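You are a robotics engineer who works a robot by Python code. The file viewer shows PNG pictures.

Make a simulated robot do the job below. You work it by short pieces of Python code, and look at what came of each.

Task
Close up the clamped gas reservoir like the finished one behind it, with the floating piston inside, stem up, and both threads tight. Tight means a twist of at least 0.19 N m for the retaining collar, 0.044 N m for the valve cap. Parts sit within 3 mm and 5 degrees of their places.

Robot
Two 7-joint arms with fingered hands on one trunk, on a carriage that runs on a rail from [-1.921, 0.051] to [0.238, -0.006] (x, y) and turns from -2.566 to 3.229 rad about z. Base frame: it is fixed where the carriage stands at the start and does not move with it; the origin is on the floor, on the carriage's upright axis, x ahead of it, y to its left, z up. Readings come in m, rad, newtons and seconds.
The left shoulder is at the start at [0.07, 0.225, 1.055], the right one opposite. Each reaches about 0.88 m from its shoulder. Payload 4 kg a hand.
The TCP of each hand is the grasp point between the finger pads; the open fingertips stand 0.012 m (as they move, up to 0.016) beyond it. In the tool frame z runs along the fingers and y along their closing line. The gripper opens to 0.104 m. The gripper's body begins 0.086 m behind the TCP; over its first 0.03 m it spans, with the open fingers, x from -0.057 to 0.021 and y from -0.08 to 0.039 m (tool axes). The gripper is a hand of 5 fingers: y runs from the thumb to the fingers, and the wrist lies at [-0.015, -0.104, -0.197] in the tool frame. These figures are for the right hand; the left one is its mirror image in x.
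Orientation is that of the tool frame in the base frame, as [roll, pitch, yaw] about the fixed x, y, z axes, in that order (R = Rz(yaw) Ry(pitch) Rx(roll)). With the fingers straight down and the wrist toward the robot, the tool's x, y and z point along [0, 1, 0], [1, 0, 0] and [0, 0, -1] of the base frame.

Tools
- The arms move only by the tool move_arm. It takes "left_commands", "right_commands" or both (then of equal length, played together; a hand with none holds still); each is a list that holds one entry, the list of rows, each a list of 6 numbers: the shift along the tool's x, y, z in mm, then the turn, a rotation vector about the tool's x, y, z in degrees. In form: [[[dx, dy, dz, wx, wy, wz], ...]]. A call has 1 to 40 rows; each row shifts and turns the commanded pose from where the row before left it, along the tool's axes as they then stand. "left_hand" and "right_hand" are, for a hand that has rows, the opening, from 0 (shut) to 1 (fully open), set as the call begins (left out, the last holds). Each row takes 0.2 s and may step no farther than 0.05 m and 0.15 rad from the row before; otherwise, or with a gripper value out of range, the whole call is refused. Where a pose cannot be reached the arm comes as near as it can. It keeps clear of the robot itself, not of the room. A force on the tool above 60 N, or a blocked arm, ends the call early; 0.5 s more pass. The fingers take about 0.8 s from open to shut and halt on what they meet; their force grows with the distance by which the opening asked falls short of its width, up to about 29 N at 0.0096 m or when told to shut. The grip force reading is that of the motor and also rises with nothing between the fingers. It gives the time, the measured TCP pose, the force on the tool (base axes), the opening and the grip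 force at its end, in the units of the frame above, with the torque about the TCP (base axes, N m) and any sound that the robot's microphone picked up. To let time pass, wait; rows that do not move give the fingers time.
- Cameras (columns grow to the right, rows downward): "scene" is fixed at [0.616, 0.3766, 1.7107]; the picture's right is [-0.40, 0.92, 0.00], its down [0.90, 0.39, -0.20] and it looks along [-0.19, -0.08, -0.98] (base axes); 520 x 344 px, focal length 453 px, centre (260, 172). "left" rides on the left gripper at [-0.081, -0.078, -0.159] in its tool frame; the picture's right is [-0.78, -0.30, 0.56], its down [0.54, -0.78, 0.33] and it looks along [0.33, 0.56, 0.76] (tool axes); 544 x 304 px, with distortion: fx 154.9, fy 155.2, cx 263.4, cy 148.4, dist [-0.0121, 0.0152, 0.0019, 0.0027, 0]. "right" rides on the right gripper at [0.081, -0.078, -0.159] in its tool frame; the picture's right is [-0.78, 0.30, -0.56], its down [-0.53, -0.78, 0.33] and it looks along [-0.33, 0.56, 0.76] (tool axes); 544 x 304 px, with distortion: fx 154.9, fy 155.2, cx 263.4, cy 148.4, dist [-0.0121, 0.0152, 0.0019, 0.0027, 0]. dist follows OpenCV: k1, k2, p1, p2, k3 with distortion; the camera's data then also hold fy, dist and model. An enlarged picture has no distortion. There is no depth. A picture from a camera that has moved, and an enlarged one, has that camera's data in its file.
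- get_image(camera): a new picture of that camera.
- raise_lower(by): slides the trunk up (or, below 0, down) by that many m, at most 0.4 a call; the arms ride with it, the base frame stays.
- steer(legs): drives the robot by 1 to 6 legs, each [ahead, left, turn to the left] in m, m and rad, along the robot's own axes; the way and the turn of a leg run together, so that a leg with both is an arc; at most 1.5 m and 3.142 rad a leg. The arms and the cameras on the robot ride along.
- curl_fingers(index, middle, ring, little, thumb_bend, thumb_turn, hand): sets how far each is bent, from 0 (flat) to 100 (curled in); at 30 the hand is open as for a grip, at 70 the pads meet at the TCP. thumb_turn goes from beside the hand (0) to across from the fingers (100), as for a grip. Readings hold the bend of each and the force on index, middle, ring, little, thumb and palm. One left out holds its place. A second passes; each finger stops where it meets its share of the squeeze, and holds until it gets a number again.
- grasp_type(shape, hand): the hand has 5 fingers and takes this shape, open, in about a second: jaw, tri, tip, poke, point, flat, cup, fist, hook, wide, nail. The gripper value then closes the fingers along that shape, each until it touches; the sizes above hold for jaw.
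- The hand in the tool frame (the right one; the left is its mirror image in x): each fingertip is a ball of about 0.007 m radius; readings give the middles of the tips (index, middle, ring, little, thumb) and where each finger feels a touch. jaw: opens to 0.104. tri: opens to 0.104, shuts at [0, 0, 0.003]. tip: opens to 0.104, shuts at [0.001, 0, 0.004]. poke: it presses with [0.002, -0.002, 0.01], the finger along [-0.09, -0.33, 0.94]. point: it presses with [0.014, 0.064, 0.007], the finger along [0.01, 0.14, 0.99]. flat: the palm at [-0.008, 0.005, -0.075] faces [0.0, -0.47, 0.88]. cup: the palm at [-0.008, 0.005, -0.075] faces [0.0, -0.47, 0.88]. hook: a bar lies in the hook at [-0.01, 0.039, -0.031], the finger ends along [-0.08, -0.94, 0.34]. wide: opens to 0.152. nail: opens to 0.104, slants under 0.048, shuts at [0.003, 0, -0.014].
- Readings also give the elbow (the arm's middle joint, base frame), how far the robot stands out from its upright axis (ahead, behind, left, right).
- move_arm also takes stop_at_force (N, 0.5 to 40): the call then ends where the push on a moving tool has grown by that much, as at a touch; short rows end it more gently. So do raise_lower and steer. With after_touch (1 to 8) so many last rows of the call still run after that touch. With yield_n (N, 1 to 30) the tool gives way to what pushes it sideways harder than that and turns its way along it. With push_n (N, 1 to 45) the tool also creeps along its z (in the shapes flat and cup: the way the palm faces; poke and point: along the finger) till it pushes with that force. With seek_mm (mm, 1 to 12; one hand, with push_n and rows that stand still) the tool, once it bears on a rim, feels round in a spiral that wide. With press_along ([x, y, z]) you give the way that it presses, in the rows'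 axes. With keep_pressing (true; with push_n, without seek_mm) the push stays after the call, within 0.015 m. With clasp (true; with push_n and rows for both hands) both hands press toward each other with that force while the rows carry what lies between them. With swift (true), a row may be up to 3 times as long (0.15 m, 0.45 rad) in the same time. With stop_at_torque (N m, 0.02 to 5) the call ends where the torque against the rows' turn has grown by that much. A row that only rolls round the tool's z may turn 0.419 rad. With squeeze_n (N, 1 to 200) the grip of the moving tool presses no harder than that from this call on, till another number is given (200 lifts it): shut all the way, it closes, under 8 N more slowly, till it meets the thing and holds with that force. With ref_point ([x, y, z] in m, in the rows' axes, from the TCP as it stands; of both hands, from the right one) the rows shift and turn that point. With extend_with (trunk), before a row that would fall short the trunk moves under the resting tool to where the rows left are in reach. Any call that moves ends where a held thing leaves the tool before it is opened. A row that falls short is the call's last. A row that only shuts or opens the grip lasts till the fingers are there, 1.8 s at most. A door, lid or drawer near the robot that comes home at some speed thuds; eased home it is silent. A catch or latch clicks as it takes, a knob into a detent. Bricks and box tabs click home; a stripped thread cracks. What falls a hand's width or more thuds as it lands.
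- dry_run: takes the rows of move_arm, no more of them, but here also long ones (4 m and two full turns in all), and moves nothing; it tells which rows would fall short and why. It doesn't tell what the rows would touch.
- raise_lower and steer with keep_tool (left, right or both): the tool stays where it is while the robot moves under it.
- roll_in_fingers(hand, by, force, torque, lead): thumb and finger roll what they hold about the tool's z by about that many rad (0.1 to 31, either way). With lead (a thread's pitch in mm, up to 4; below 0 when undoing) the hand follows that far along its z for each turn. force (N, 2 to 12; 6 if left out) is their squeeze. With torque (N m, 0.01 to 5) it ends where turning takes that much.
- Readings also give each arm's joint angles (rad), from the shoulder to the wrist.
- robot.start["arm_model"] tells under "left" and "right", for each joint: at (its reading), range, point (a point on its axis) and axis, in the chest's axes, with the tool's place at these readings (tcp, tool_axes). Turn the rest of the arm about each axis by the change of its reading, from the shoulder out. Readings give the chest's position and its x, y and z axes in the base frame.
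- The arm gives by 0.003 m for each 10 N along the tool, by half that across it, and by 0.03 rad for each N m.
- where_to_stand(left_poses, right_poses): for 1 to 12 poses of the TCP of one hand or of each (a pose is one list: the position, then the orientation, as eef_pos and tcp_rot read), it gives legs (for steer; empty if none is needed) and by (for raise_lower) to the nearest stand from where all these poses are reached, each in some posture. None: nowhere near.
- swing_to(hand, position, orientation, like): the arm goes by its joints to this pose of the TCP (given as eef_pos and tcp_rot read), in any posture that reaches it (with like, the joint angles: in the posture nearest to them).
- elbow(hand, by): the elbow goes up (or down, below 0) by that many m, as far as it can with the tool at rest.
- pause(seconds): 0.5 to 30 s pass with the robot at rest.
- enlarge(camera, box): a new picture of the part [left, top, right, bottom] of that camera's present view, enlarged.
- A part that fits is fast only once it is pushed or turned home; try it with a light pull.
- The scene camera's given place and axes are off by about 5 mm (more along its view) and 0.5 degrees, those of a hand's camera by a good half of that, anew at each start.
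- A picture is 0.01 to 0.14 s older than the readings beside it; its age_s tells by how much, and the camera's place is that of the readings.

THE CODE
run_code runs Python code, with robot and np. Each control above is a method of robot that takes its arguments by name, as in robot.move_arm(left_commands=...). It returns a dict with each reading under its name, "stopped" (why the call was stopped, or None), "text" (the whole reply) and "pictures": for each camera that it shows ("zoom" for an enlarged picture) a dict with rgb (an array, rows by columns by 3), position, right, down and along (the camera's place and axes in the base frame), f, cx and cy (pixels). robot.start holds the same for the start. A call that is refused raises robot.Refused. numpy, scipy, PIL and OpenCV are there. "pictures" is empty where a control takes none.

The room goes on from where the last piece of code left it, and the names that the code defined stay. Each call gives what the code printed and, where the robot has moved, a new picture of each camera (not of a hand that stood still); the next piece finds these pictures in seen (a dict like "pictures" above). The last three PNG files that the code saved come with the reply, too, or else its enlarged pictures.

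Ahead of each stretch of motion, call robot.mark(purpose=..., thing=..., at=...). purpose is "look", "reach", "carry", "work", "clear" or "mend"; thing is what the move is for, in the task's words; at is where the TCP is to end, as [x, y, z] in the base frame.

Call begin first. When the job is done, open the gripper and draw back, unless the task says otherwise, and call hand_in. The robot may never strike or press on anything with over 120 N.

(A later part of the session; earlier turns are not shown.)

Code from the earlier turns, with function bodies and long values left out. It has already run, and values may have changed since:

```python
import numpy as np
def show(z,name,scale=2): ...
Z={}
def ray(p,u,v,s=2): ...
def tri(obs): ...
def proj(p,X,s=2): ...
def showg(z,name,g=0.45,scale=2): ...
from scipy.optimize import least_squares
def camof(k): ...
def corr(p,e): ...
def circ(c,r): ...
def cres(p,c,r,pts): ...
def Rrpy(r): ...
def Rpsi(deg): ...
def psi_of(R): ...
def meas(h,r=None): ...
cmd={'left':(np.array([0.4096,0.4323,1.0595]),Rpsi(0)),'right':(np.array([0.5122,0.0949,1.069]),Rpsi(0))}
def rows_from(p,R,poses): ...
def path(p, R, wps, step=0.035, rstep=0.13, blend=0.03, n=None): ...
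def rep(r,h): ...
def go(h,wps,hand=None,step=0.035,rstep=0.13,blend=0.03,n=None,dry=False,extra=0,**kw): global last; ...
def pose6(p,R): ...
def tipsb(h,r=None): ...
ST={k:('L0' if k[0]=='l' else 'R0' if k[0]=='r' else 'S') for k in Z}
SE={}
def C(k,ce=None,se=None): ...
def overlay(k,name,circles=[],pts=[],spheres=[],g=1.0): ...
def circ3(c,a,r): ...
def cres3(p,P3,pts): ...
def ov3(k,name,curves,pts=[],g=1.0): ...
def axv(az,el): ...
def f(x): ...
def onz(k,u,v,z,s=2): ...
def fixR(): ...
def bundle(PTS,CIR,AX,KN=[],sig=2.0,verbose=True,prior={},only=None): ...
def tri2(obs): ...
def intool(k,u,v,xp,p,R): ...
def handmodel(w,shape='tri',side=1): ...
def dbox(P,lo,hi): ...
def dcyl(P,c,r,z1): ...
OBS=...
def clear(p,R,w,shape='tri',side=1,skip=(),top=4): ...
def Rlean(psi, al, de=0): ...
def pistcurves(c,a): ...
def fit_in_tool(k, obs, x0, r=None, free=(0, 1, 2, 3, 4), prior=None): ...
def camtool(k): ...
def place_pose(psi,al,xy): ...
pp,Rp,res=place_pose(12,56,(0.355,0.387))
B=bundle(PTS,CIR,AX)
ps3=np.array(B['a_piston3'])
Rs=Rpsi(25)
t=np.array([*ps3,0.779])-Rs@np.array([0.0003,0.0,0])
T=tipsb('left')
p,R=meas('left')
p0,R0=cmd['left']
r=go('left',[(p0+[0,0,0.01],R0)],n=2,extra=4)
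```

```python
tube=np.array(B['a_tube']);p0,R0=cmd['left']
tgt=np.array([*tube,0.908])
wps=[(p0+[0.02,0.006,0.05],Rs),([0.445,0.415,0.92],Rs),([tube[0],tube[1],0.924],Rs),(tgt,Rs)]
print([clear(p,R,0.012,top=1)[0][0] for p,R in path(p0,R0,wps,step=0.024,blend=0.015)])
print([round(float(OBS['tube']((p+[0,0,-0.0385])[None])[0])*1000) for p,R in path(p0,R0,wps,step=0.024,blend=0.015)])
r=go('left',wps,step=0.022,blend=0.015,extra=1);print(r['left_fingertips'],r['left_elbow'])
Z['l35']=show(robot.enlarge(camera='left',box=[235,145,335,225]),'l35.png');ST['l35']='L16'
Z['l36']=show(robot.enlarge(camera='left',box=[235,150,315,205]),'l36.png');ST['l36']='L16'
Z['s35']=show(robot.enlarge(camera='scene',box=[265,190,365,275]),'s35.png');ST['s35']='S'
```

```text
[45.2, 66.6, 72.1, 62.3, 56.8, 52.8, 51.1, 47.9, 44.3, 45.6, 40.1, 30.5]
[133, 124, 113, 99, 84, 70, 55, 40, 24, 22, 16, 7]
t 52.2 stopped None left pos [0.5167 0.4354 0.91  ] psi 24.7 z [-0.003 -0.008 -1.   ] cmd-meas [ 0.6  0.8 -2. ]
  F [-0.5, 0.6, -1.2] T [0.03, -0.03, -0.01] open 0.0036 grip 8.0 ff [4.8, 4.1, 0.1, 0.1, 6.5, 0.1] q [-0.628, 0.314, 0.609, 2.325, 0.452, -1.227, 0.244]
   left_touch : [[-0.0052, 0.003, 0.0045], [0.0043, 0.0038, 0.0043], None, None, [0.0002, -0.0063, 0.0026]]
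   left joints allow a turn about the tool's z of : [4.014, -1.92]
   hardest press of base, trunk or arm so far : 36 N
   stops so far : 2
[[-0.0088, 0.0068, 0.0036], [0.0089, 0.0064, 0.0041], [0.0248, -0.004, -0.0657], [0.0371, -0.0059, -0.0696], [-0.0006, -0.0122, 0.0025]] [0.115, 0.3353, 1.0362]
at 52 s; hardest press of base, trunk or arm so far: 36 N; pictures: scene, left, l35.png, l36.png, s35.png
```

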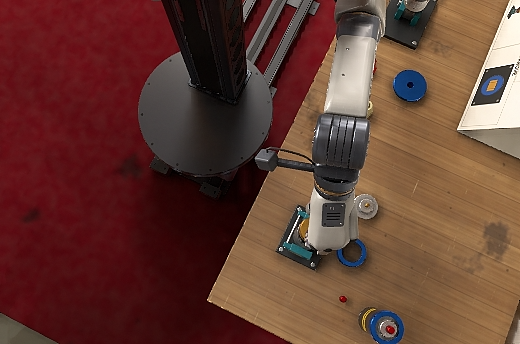

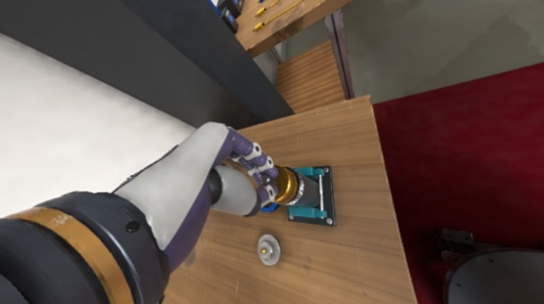

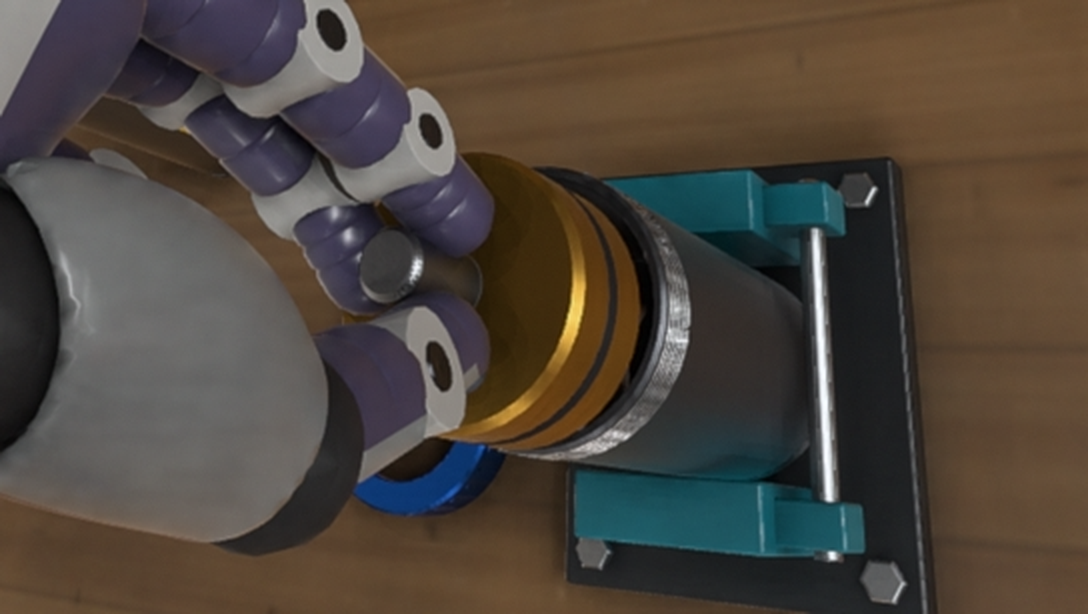

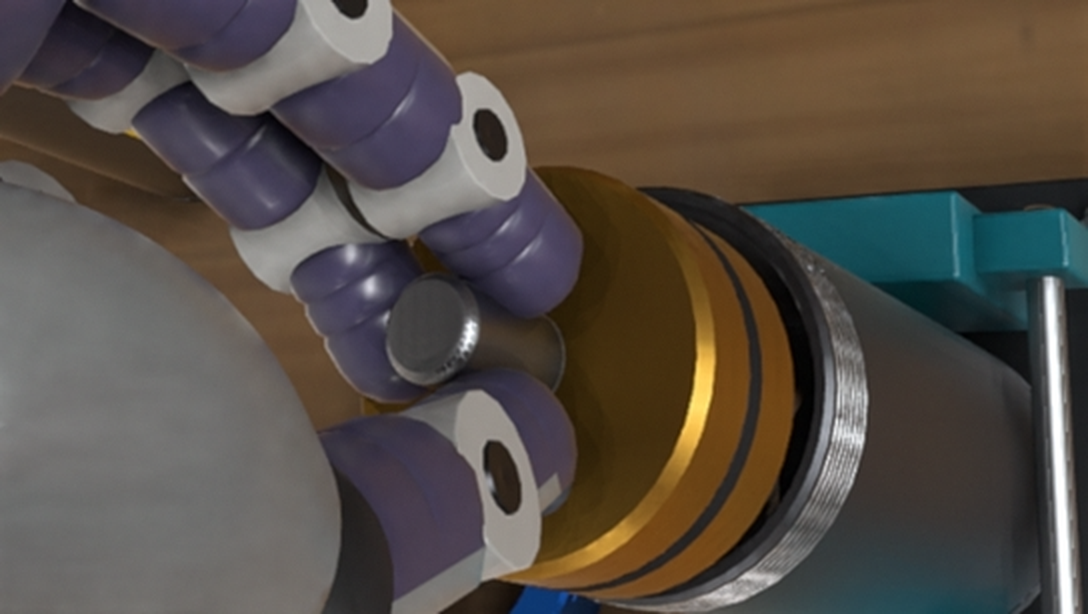

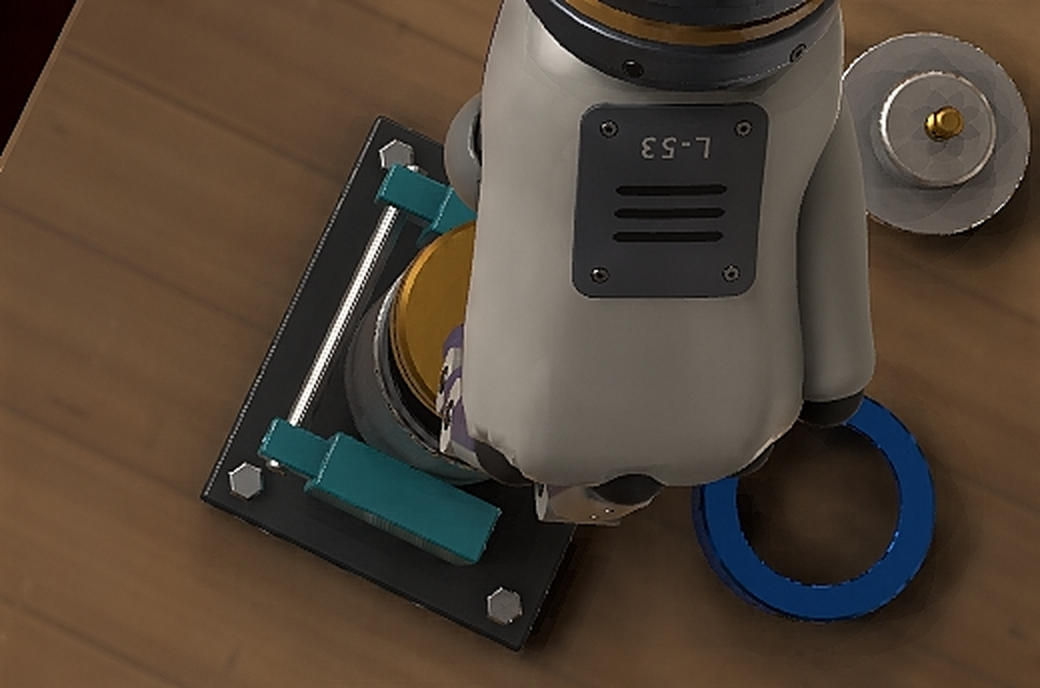

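```python
def station(st,pts=[],circs=[],sig=2.0):
    # refit one station's pose error on known points/circles
    def f(e):
        SE[st]=e;res=list(e/np.array([.001]*3+[.0015]*3))
        for k,X,u,v in pts: res+=list((proj(C(k),X)-[u,v])/sig)
        for k,c,r_,P in circs: res+=list(cres(C(k),c,r_,P)/sig)
        return np.array(res)
    s=least_squares(f,np.zeros(6),x_scale=.001,loss='soft_l1',f_scale=2);SE[st]=s.x
    print(st,'err',(s.x*1000).round(1),'rms',np.sqrt((s.fun**2).mean()).round(2))
ztop=B['c_tube_in'][0]
station('L16',[('l35',B['p_b2'],857,190),('l35',B['p_b1'],883,581),('l35',B['p_b3'],593,552)],
        [('l36',[*tube,ztop],0.0246,[(690,206),(760,248),(803,320),(813,400),(796,480),(750,548),(690,590)])])
def fitpart(obs,x0,prior):
    def f(x):
        a=np.array([x[3],x[4],1.]);a/=np.linalg.norm(a);res=list((x-np.array(x0))/np.array(prior))
        for k,h,rr,pts in obs: res+=list(cres3(C(k),circ3(x[:3]+a*h,a,rr),pts)/2)
        return np.array(res)
    s=least_squares(f,x0,x_scale=[.001]*3+[.02,.02],loss='soft_l1',f_scale=2)
    sd=np.sqrt(np.diag(np.linalg.pinv(s.jac.T@s.jac)))
    print('pos',s.x[:3].round(4),'tilt deg',np.degrees(s.x[3:]).round(1),'sd',(sd*1000).round(1),'rms',np.sqrt((s.fun**2).mean()).round(2));return s.x
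x=fitpart([('l36',0.0232,0.0221,[(600,178),(660,225),(692,310),(694,380),(670,465),(610,530),(550,560)]),
 ('l36',0.0116,0.0237,[(700,232),(740,290),(756,370),(745,450),(700,525),(630,580)]),
 ('l36',0.001,0.0236,[(770,290),(795,380),(780,475),(735,545),(670,590)]),
 ('l36',0.0425,0.005,[(428,279),(466,320),(428,372),(389,335)]),
 ('s35',0.022,0.0236,[(460,225),(420,252),(396,300),(398,350),(430,405)])],[*tube,0.87,0,0],[.003,.003,.0015,.03,.03])
print('offset mm',((x[:2]-tube)*1000).round(1),'gap',x[2]-ztop)
a=np.array([x[3],x[4],1.])
ov3('l36','o1.png',[circ([*tube,ztop],0.0246),circ([*tube,ztop],0.027),circ3(x[:3]+a*0.001,a,0.0236),circ3(x[:3]+a*0.0232,a,0.0221)])
ov3('s35','o2.png',[circ([*tube,ztop],0.0246),circ3(x[:3]+a*0.022,a,0.0236)])
```

```text
L16 err [-0.8 -0.1  0.5 -1.1  0.4  0.9] rms 1.46
pos [0.5144 0.4325 0.8735] tilt deg [1.7 1.3] sd [0.2 0.2 0.6 6.7 7.4] rms 1.23
offset mm [-2.9 -3.7] gap 0.01151938181111678
at 52 s; hardest press of base, trunk or arm so far: 36 N; pictures: o1.png, o2.png
```

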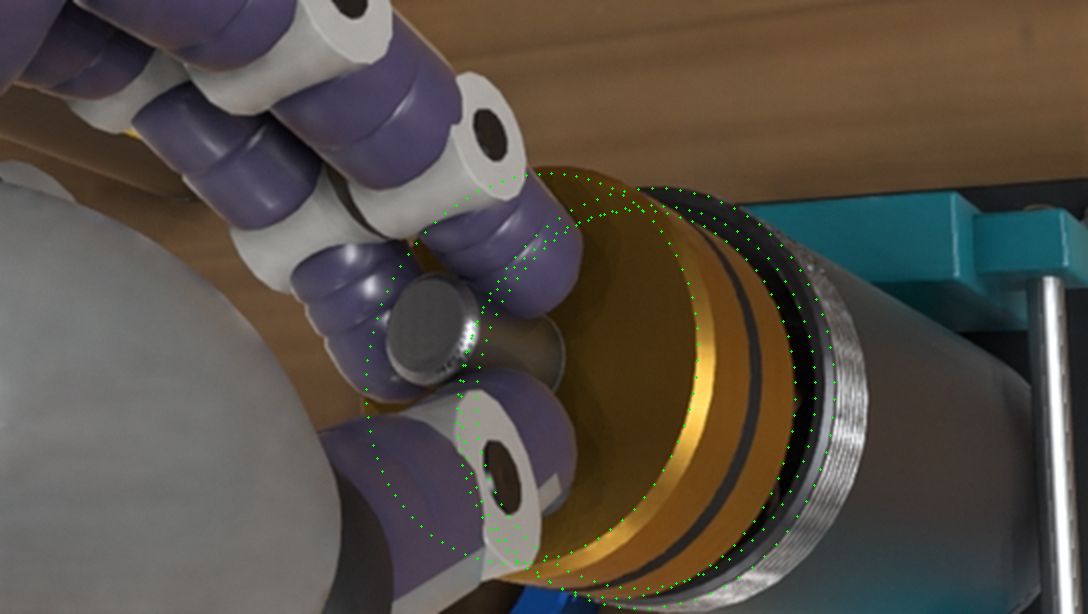

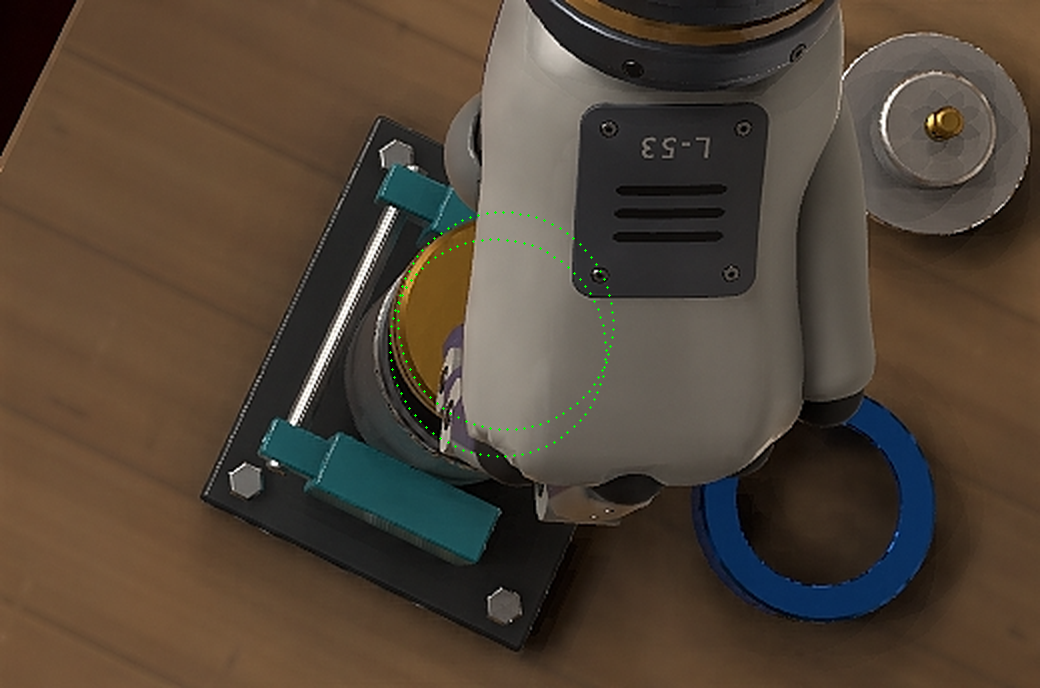

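```python
p0,R0=cmd['left']
q=p0+[0.0026,0.0028,-0.005]
r=go('left',[(q,R0),(q+[0,0,-0.018],R0)],n=10,blend=0.001,stop_at_force=3);print(r['left_fingertips'])
Z['l37']=show(robot.enlarge(camera='left',box=[235,150,315,205]),'l37.png');ST['l37']='L17'
Z['s37']=show(robot.enlarge(camera='scene',box=[275,200,355,260]),'s37.png');ST['s37']='S'
```

```text
t 54.6 stopped None left pos [0.5179 0.437  0.8875] psi 24.7 z [-0.001 -0.007 -1.   ] cmd-meas [ 2.   2.  -2.5]
  F [0.4, 0.5, 0.0] T [0.01, -0.02, 0.02] open 0.0036 grip 8.0 ff [5.4, 4.7, 0.1, 0.0, 6.2, 0.0] q [-0.625, 0.291, 0.576, 2.262, 0.424, -1.155, 0.222]
   left_touch : [[-0.0056, 0.0041, 0.004], [0.0037, 0.0018, 0.0056], None, None, [-0.0006, -0.0055, 0.0033]]
   left joints allow a turn about the tool's z of : [4.014, -1.396]
   hardest press of base, trunk or arm so far : 36 N
   stops so far : 2
[[-0.0088, 0.0068, 0.0036], [0.0095, 0.0063, 0.0041], [0.0248, -0.004, -0.0657], [0.0371, -0.0059, -0.0696], [-0.0006, -0.0122, 0.0025]]
at 55 s; hardest press of base, trunk or arm so far: 36 N; pictures: scene, left, l37.png, s37.png
```

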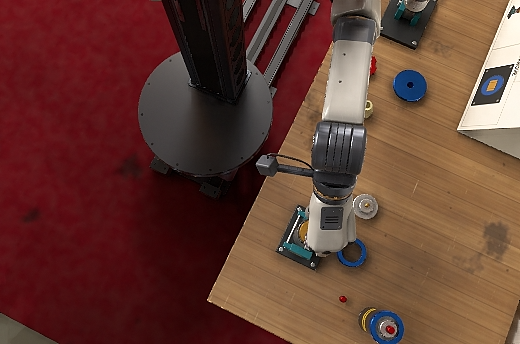

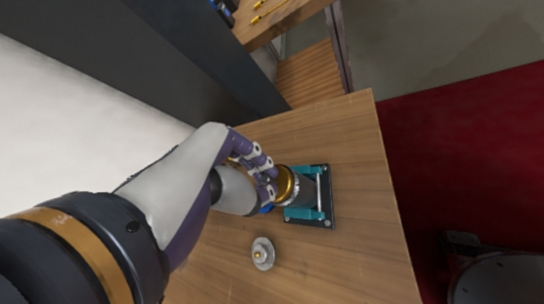

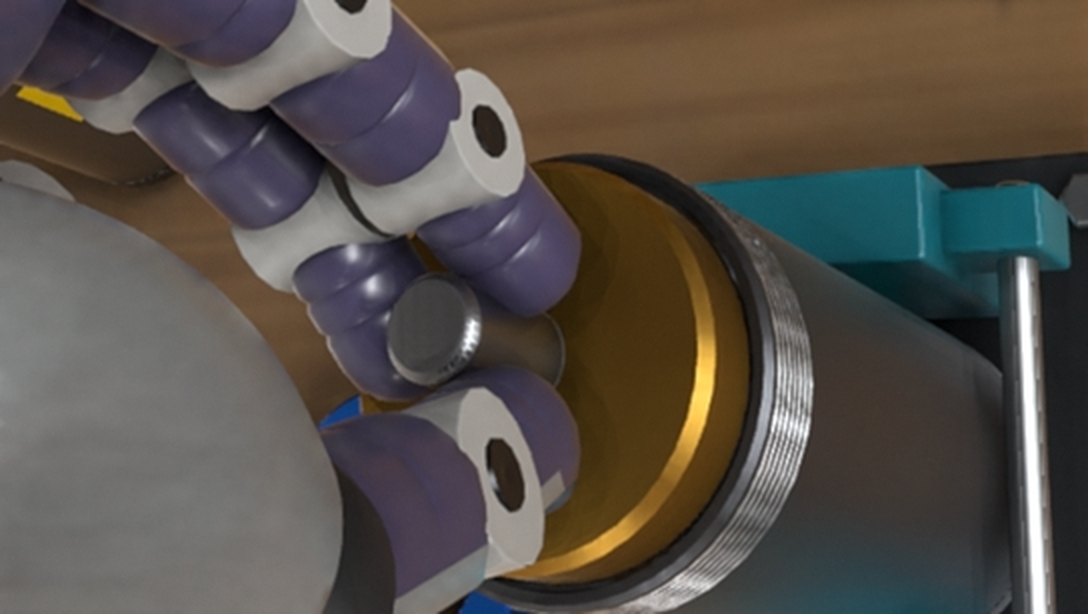

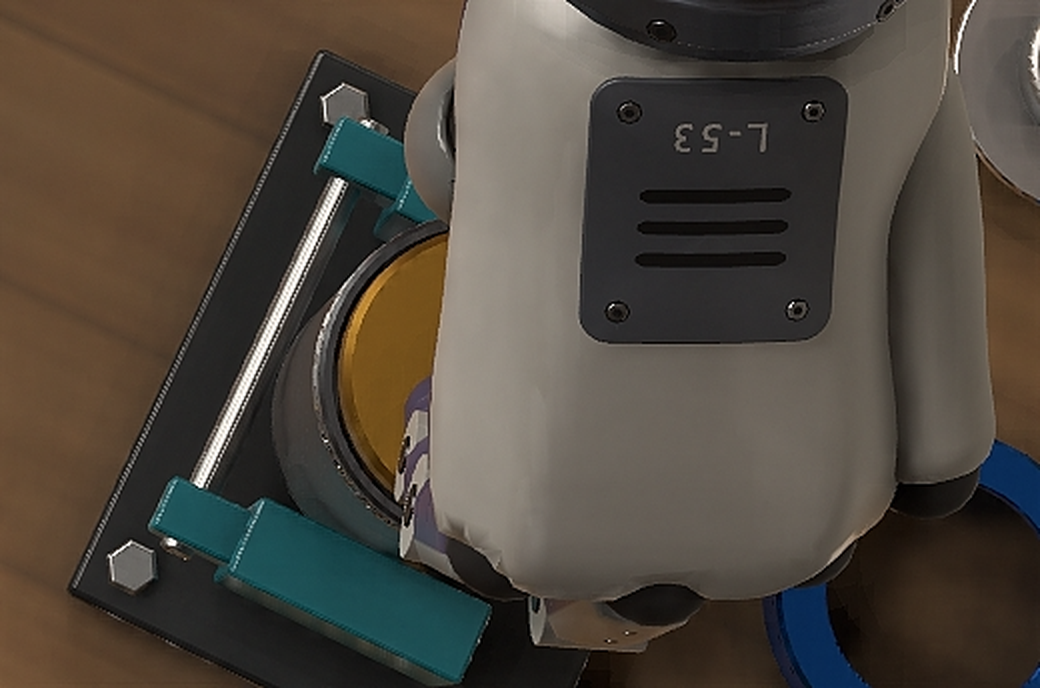

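```python
p0,R0=cmd['left']
r=go('left',[(p0+[0,0,-0.015],R0)],n=5,stop_at_force=2.5);print(r['left_fingertips'])
robot.mark(purpose='clear',thing='floating piston',at=[float(tube[0]),float(tube[1]),0.90])
r=robot.move_arm(left_commands=[[[0]*6]],left_hand=0.12);last=r;rep(r,'left');print(r['left_fingertips'])
Z['l38']=show(robot.enlarge(camera='left',box=[235,150,315,205]),'l38.png');ST['l38']='L18'
Z['s38']=show(robot.enlarge(camera='scene',box=[275,200,355,260]),'s38.png');ST['s38']='S'
```

```text
t 55.9 stopped None left pos [0.5204 0.4363 0.8712] psi 24.7 z [-0.002 -0.005 -1.   ] cmd-meas [-0.5  2.7 -1.2]
  F [-0.7, 2.6, 0.5] T [0.02, -0.02, 0.03] open 0.0036 grip 7.8 ff [4.8, 6.0, 0.0, 0.1, 6.9, 0.1] q [-0.621, 0.278, 0.553, 2.225, 0.403, -1.115, 0.211]
   left_touch : [[-0.0054, 0.0039, 0.0039], [0.004, 0.0037, 0.0063], None, None, [-0.0015, -0.0061, 0.0029]]
   left joints allow a turn about the tool's z of : [4.014, -1.047]
   hardest press of base, trunk or arm so far : 36 N
   stops so far : 2
[[-0.0088, 0.0068, 0.0036], [0.0095, 0.0063, 0.0041], [0.0248, -0.004, -0.0657], [0.0371, -0.0059, -0.0696], [-0.0006, -0.0122, 0.0025]]
t 57.2 stopped None left pos [0.5209 0.4361 0.8702] psi 24.7 z [-0.001 -0.007 -1.   ] cmd-meas [-1.   2.9 -0.2]
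  F [-0.1, -0.5, 0.1] T [0.0, 0.03, -0.02] open 0.0136 grip 0.0 ff [0.0, 0.1, 0.0, 0.1, 0.0, 0.0] q [-0.62, 0.276, 0.552, 2.224, 0.401, -1.114, 0.211]
   left_mean force : [-0.58, 1.12, 0.15]
   right_mean force : [-0.14, 0.13, 0.0]
   left joints allow a turn about the tool's z of : [4.014, -1.047]
   hardest press of base, trunk or arm so far : 36 N
   stops so far : 2
[[-0.0092, 0.0134, 0.0038], [0.0087, 0.0132, 0.0038], [0.0252, -0.0066, -0.0571], [0.0374, -0.0066, -0.0646], [0.0005, -0.0145, 0.0028]]
at 57 s; hardest press of base, trunk or arm so far: 36 N; pictures: scene, left, l38.png, s38.png
```

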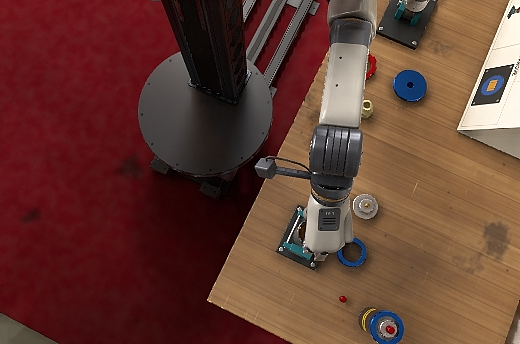

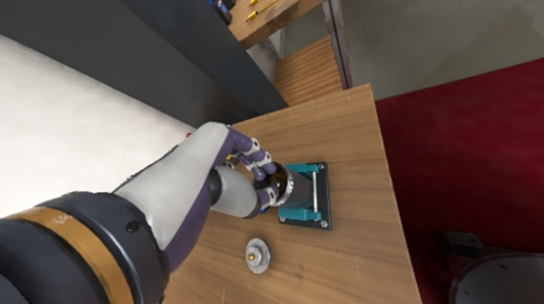

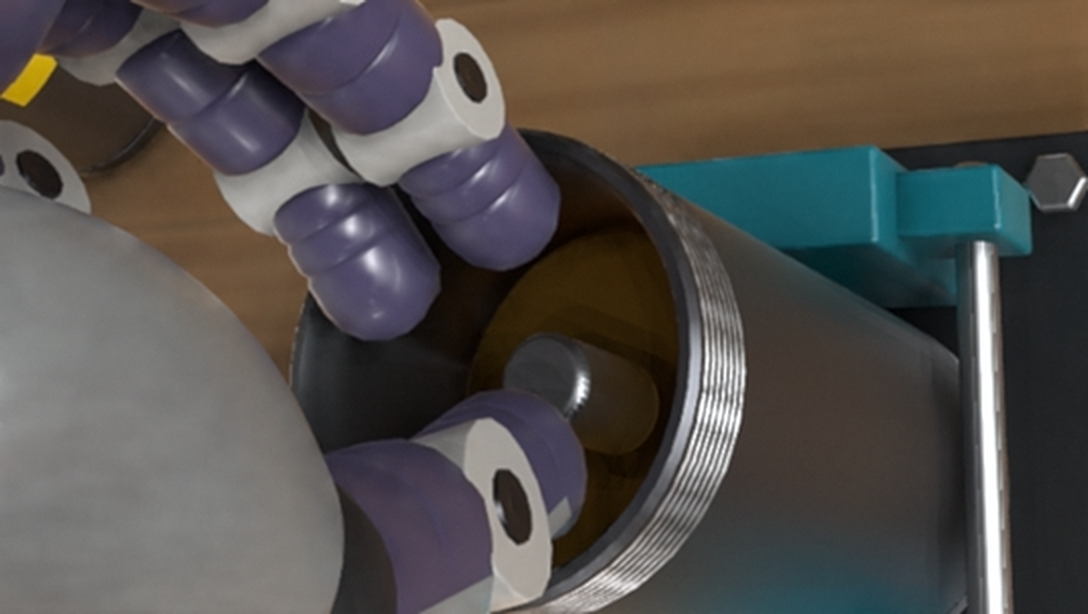

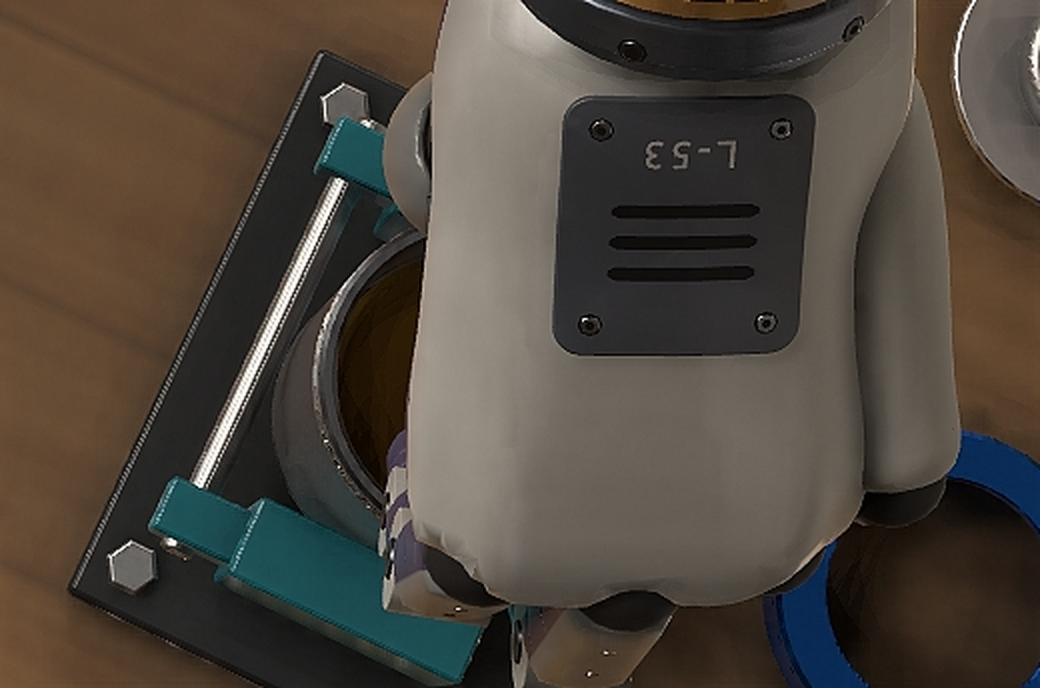

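```python
station('L18',[('l38',B['p_b2'],1055,182)],[('l38',[*tube,ztop],0.0246,[(600,175),(655,240),(678,330),(672,420),(640,500),(580,565),(300,340),(300,385)])])
o,d=ray(C('l38'),545,374);tt=(tube-o[:2])@d[:2]/(d[:2]@d[:2]);print('stem top',(o+d*tt).round(4),'expected',0.805+0.0425)
ec=np.array(B['a_cap']);Re=Rpsi(35)
robot.mark(purpose='reach',thing='valve end cap',at=[float(ec[0]),float(ec[1]),0.7635])
p0,R0=cmd['left']
bias=np.array([0.0015,0.002,-0.0015])
wps=[(p0+[0,0,0.03],R0),([0.445,0.495,0.90],Rpsi(31)),(np.array([*ec,0.84])+bias,Re),(np.array([*ec,0.803])+bias,Re)]
print([clear(p,R,0.014,top=1)[0][0] for p,R in path(p0,R0,wps,step=0.028,blend=0.015)])
r=go('left',wps,step=0.028,blend=0.015,extra=1);print(r['left_elbow'])
Z['l39']=show(robot.enlarge(camera='left',box=[235,145,335,225]),'l39.png');ST['l39']='L19'
overlay('l39','o1.png',circles=[([*ec,0.7525],0.0263),([*ec,0.764],0.0139)],pts=[B['p_valve']])
Z['s39']=showg(robot.enlarge(camera='scene',box=[290,212,335,255]),'s39.png',g=0.7);ST['s39']='S'
overlay('s39','o2.png',circles=[([*tube,0.8475],0.005),([*tube,0.828],0.0221),([*tube,ztop],0.0246)],g=0.7)
```

```text
L18 err [-0.6 -0.1  3.  -0.4  1.5  0.7] rms 1.37
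stem top [0.5184 0.4358 0.8476] expected 0.8475
[7.1, 22.1, 22.5, 32.5, 51.2, 63.7, 69.2, 46.9, 21.9, 10.5]
t 59.7 stopped None left pos [0.4084 0.5278 0.8032] psi 34.7 z [-0.001 -0.003 -1.   ] cmd-meas [ 0.8 -1.2 -1.7]
  F [0.5, -0.3, -0.7] T [-0.02, 0.01, -0.03] open 0.0137 grip 0.1 ff [0.0, 0.0, 0.1, 0.0, 0.0, 0.0] q [-0.805, 0.192, 0.752, 1.958, 0.625, -0.782, 0.026]
   left joints allow a turn about the tool's z of : [3.84, -0.698]
   hardest press of base, trunk or arm so far : 36 N
   stops so far : 2
[0.0596, 0.298, 1.0619]
at 60 s; hardest press of base, trunk or arm so far: 36 N; pictures: scene, left, o1.png, s39.png, o2.png
```

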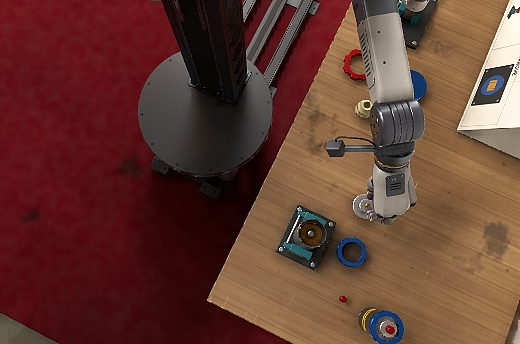

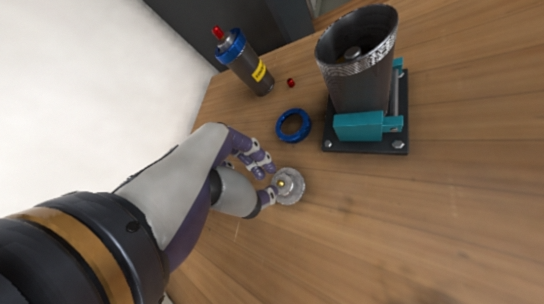

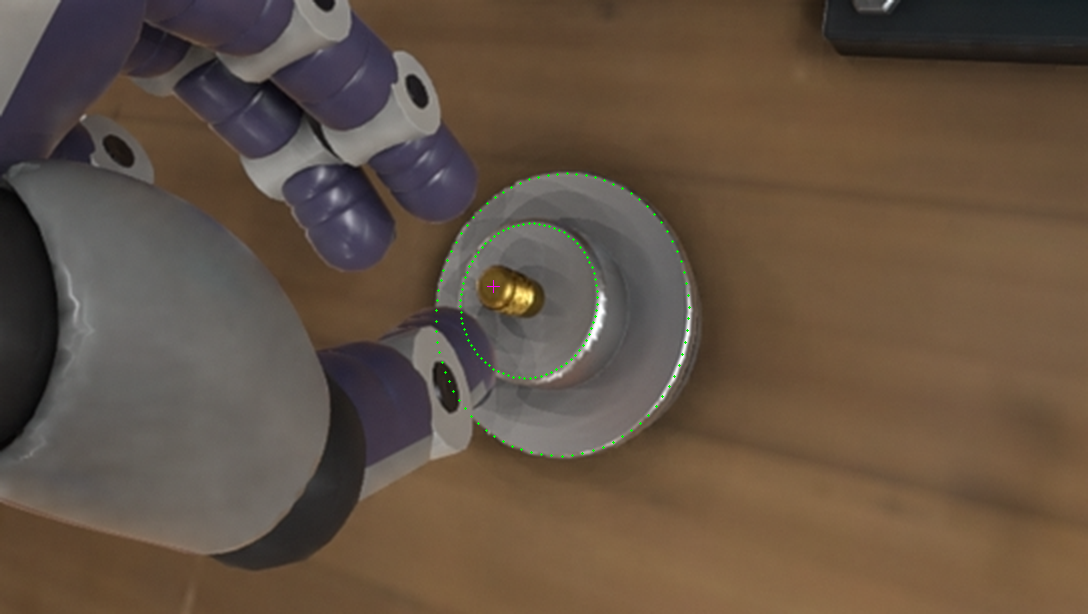

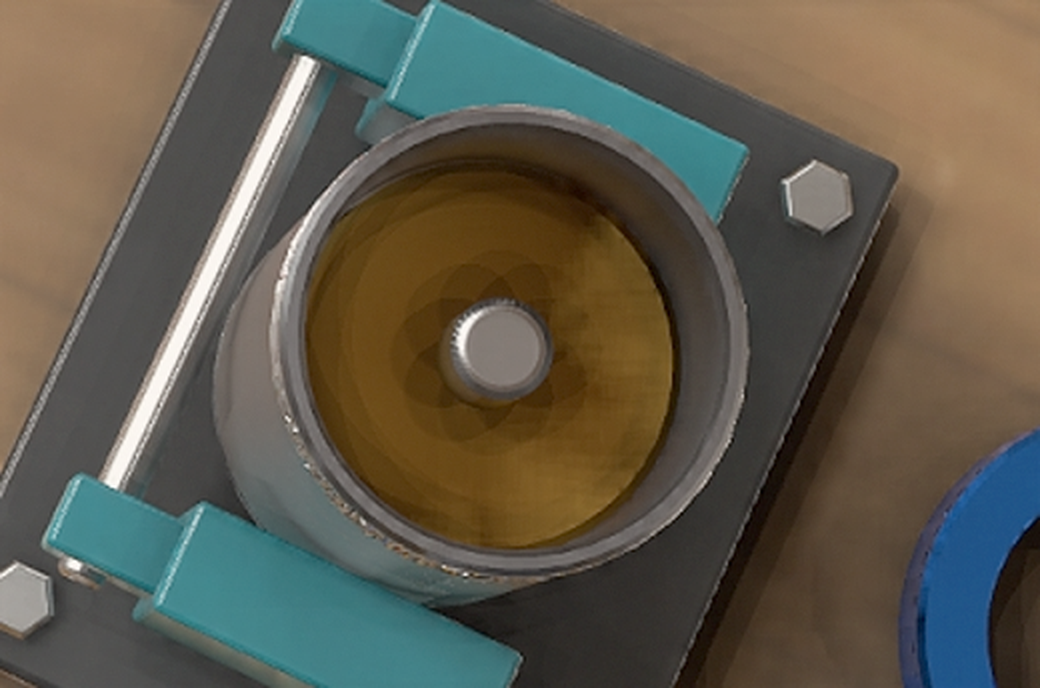

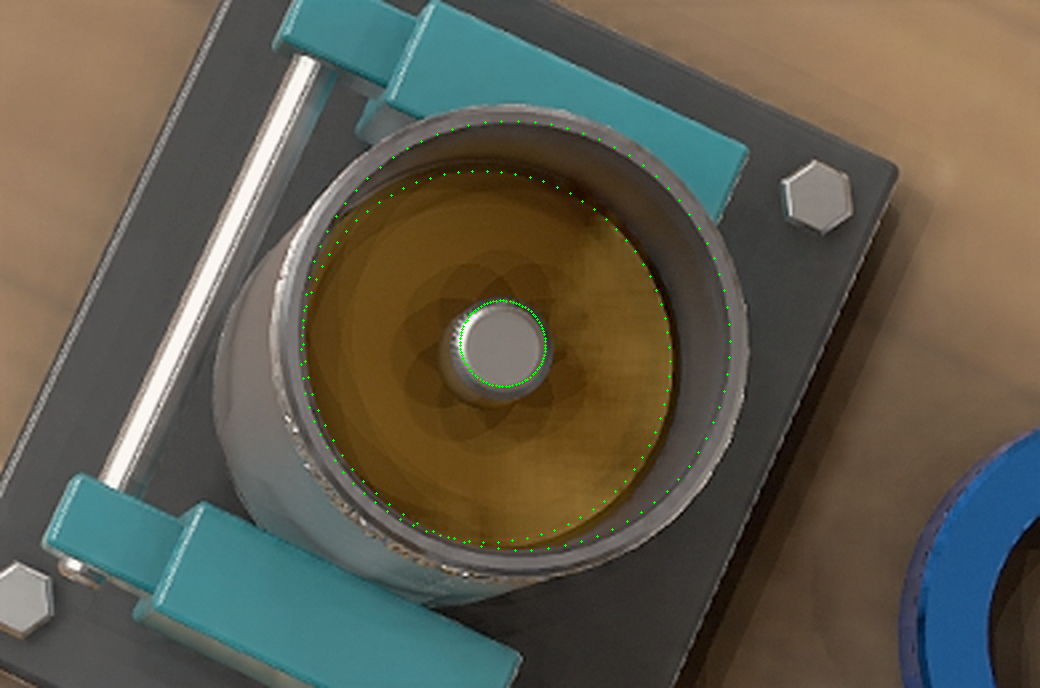

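```python
def tcp_from_cam(k):
    q=Z[k];Rc=np.stack([q['right'],q['down'],q['along']],1)
    M=np.array([[-0.7766,-0.2957,0.5563],[0.5339,-0.7777,0.332],[0.3344,0.5547,0.7619]]).T
    R=Rc@M.T;U,_,Vt=np.linalg.svd(R);R=U@Vt
    return np.array(q['position'])-R@np.array([-0.081,-0.078,-0.1585]),R
p,R=tcp_from_cam('l39');print(p.round(4),'cap in tool',(R.T@(np.array([*ec,0.764])-p)).round(4))
p,R=tcp_from_cam('l36');print('piston pinch in tool',(R.T@(x[:3]+np.array([x[3],x[4],1])*0.035-p)).round(4))
p0,R0=cmd['left']
q=p0+R0@np.array([-0.001,0,0])
r=go('left',[(q+[0,0,-0.022],R0)],hand=0.37,n=3)
r=go('left',[(q+[0,0,-0.0405],R0)],n=6,stop_at_force=2);print(r['left_fingertips'])
Z['l40']=show(robot.enlarge(camera='left',box=[235,145,325,215]),'l40.png');ST['l40']='L20'
T=tipsb('left')
overlay('l40','o1.png',circles=[([*ec,0.7525],0.0263),([*ec,0.764],0.0139)],pts=[B['p_valve'],T[0],T[1],T[4]])
p,R=tcp_from_cam('l40');print(p.round(4),'cap in tool',(R.T@(np.array([*ec,0.764])-p)).round(4))
```

```text
[0.4075 0.5277 0.8028] cap in tool [-0.0026 -0.0016  0.0388]
piston pinch in tool [-0.0004 -0.0023  0.0015]
t 60.6 stopped None left pos [0.4097 0.5243 0.7806] psi 34.8 z [-0.    -0.003 -1.   ] cmd-meas [ 0.1  1.5 -1.1]
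  F [0.7, 0.5, 0.6] T [0.0, 0.02, -0.01] open 0.0381 grip 0.1 ff [0.1, 0.0, 0.0, 0.0, 0.0, 0.0] q [-0.777, 0.18, 0.721, 1.902, 0.6, -0.737, 0.01]
   left joints allow a turn about the tool's z of : [3.84, -0.698]
   hardest press of base, trunk or arm so far : 36 N
   stops so far : 2
t 62.3 stopped stopped in row 6 (left hand): the force on the tool changed by as much as was asked; the commanded pose now lies on the row's line, as far along as the tool got left pos [0.4096 0.5258 0.768 ] psi 34.8 z [-0.001 -0.001 -1.   ] cmd-meas [ 0.2 -0.  -7. ]
  F [-0.1, 0.8, 1.4] T [0.05, 0.0, 0.01] open 0.0388 grip 0.0 ff [0.1, 1.5, 0.1, 0.0, 0.1, 0.0] q [-0.761, 0.18, 0.703, 1.857, 0.599, -0.7, -0.005]
   left_touch : [None, [0.0113, 0.0237, 0.0124], None, None, None]
   left joints allow a turn about the tool's z of : [3.665, -0.698]
   hardest press of base, trunk or arm so far : 36 N
   stops so far : 2
   stopped in row 6 (left hand) : the force on the tool changed by as much as was asked; the commanded pose now lies on the row's line, as far along as the tool got
[[-0.0096, 0.0265, 0.0041], [0.0091, 0.0261, 0.0038], [0.0255, -0.0072, -0.0546], [0.0358, -0.0081, -0.0626], [0.0007, -0.0273, 0.0028]]
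[0.4086 0.5244 0.7663] cap in tool [ 0.0007 -0.0006  0.0023]
at 62 s; hardest press of base, trunk or arm so far: 36 N; pictures: scene, left, l40.png, o1.png
```

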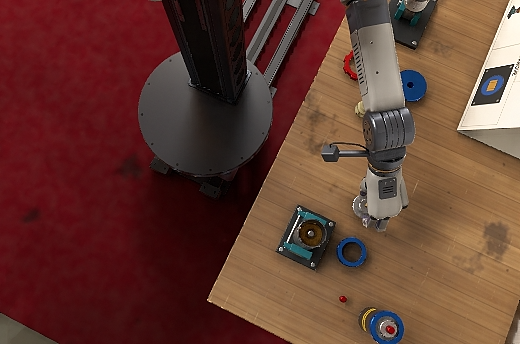

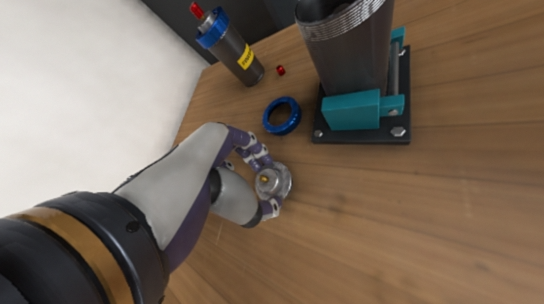

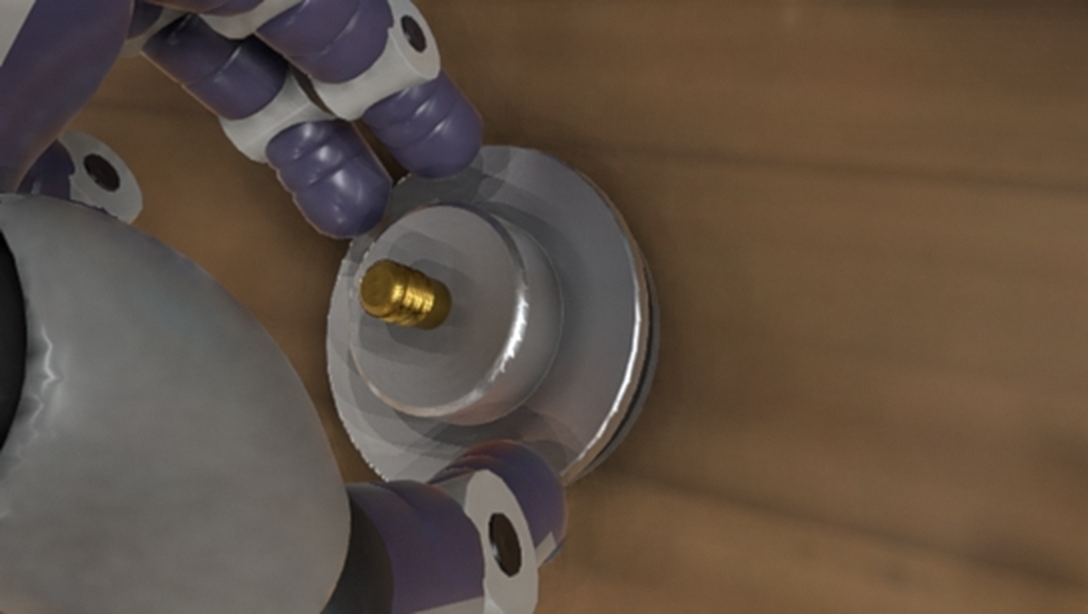

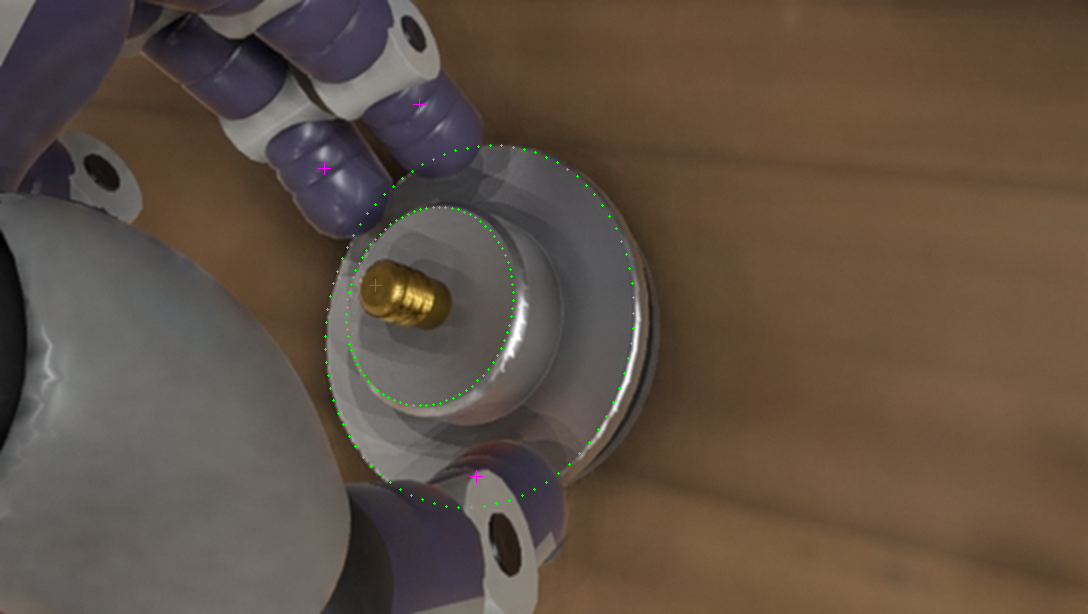

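```python
r=robot.move_arm(left_commands=[[[0,0,0.7,0,0,0]]]);last=r;rep(r,'left')
r=robot.move_arm(left_commands=[[[0]*6]],left_hand=0.0,squeeze_n=9);last=r;rep(r,'left');print(r['left_fingertips'])
Z['l41']=show(robot.enlarge(camera='left',box=[235,145,325,215]),'l41.png');ST['l41']='L21'
cmd['left']=(np.array([0.4098,0.5258,0.7660]),Re)
robot.mark(purpose='carry',thing='valve end cap',at=[float(tube[0]),float(tube[1]),0.877])
p0,R0=cmd['left']
r=go('left',[(p0+[0,0,0.012],R0)],n=2,extra=3);print(r['left_fingertips'])
Z['l42']=show(robot.enlarge(camera='left',box=[235,145,325,215]),'l42.png');ST['l42']='L22'
```

```text
t 63.2 stopped None left pos [0.4092 0.5256 0.7682] psi 34.8 z [-0.001 -0.001 -1.   ] cmd-meas [ 0.4  0.2 -0.2]
  F [-0.7, -0.4, 1.1] T [0.05, -0.03, 0.02] open 0.0392 grip 0.1 ff [0.1, 1.5, 0.0, 0.1, 0.0, 0.0] q [-0.763, 0.18, 0.703, 1.859, 0.599, -0.702, -0.005]
   left_touch : [None, [0.0114, 0.025, 0.0125], None, None, None]
   left joints allow a turn about the tool's z of : [3.665, -0.698]
   hardest press of base, trunk or arm so far : 36 N
   stops so far : 2
t 64.5 stopped None left pos [0.4091 0.5256 0.7683] psi 34.8 z [-0.    -0.003 -1.   ] cmd-meas [ 0.5  0.2 -0.3]
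  F [-0.5, -0.2, 1.9] T [-0.01, -0.02, 0.03] open 0.0238 grip 9.1 ff [6.3, 3.2, 0.0, 0.1, 9.5, 0.1] q [-0.763, 0.18, 0.703, 1.859, 0.6, -0.702, -0.005]
   left_mean force : [-0.02, 0.17, 2.23]
   left_touch : [[-0.0065, 0.0151, 0.0074], [0.0077, 0.0132, 0.0027], None, None, [-0.0009, -0.0161, 0.0035]]
   right_mean force : [0.04, -0.19, 0.05]
   left joints allow a turn about the tool's z of : [3.665, -0.698]
   hardest press of base, trunk or arm so far : 36 N
   stops so far : 2
[[-0.0089, 0.018, 0.0037], [0.0084, 0.0182, 0.0025], [0.026, -0.007, -0.0589], [0.0361, -0.0078, -0.0645], [0.0001, -0.0205, 0.0032]]
t 65.6 stopped None left pos [0.41   0.5236 0.7784] psi 34.8 z [-0.001 -0.001 -1.   ] cmd-meas [-0.2  2.2 -0.4]
  F [0.2, 0.2, -0.9] T [0.01, 0.0, -0.02] open 0.0224 grip 9.0 ff [5.3, 4.2, 0.0, 0.1, 8.9, 0.0] q [-0.775, 0.18, 0.716, 1.895, 0.599, -0.728, 0.009]
   left_mean force : [0.15, -0.13, -1.28]
   left_touch : [[-0.0068, 0.0123, 0.0042], [0.0056, 0.0132, 0.0037], None, None, [-0.0002, -0.015, 0.0031]]
   right_mean force : [-0.08, -0.05, 0.09]
   left joints allow a turn about the tool's z of : [3.84, -0.698]
   hardest press of base, trunk or arm so far : 36 N
   stops so far : 2
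[[-0.0089, 0.018, 0.0037], [0.0084, 0.0182, 0.0025], [0.025, -0.0051, -0.0656], [0.0376, -0.0062, -0.0692], [0.0001, -0.0205, 0.0032]]
at 66 s; hardest press of base, trunk or arm so far: 36 N; pictures: scene, left, l41.png, l42.png
```

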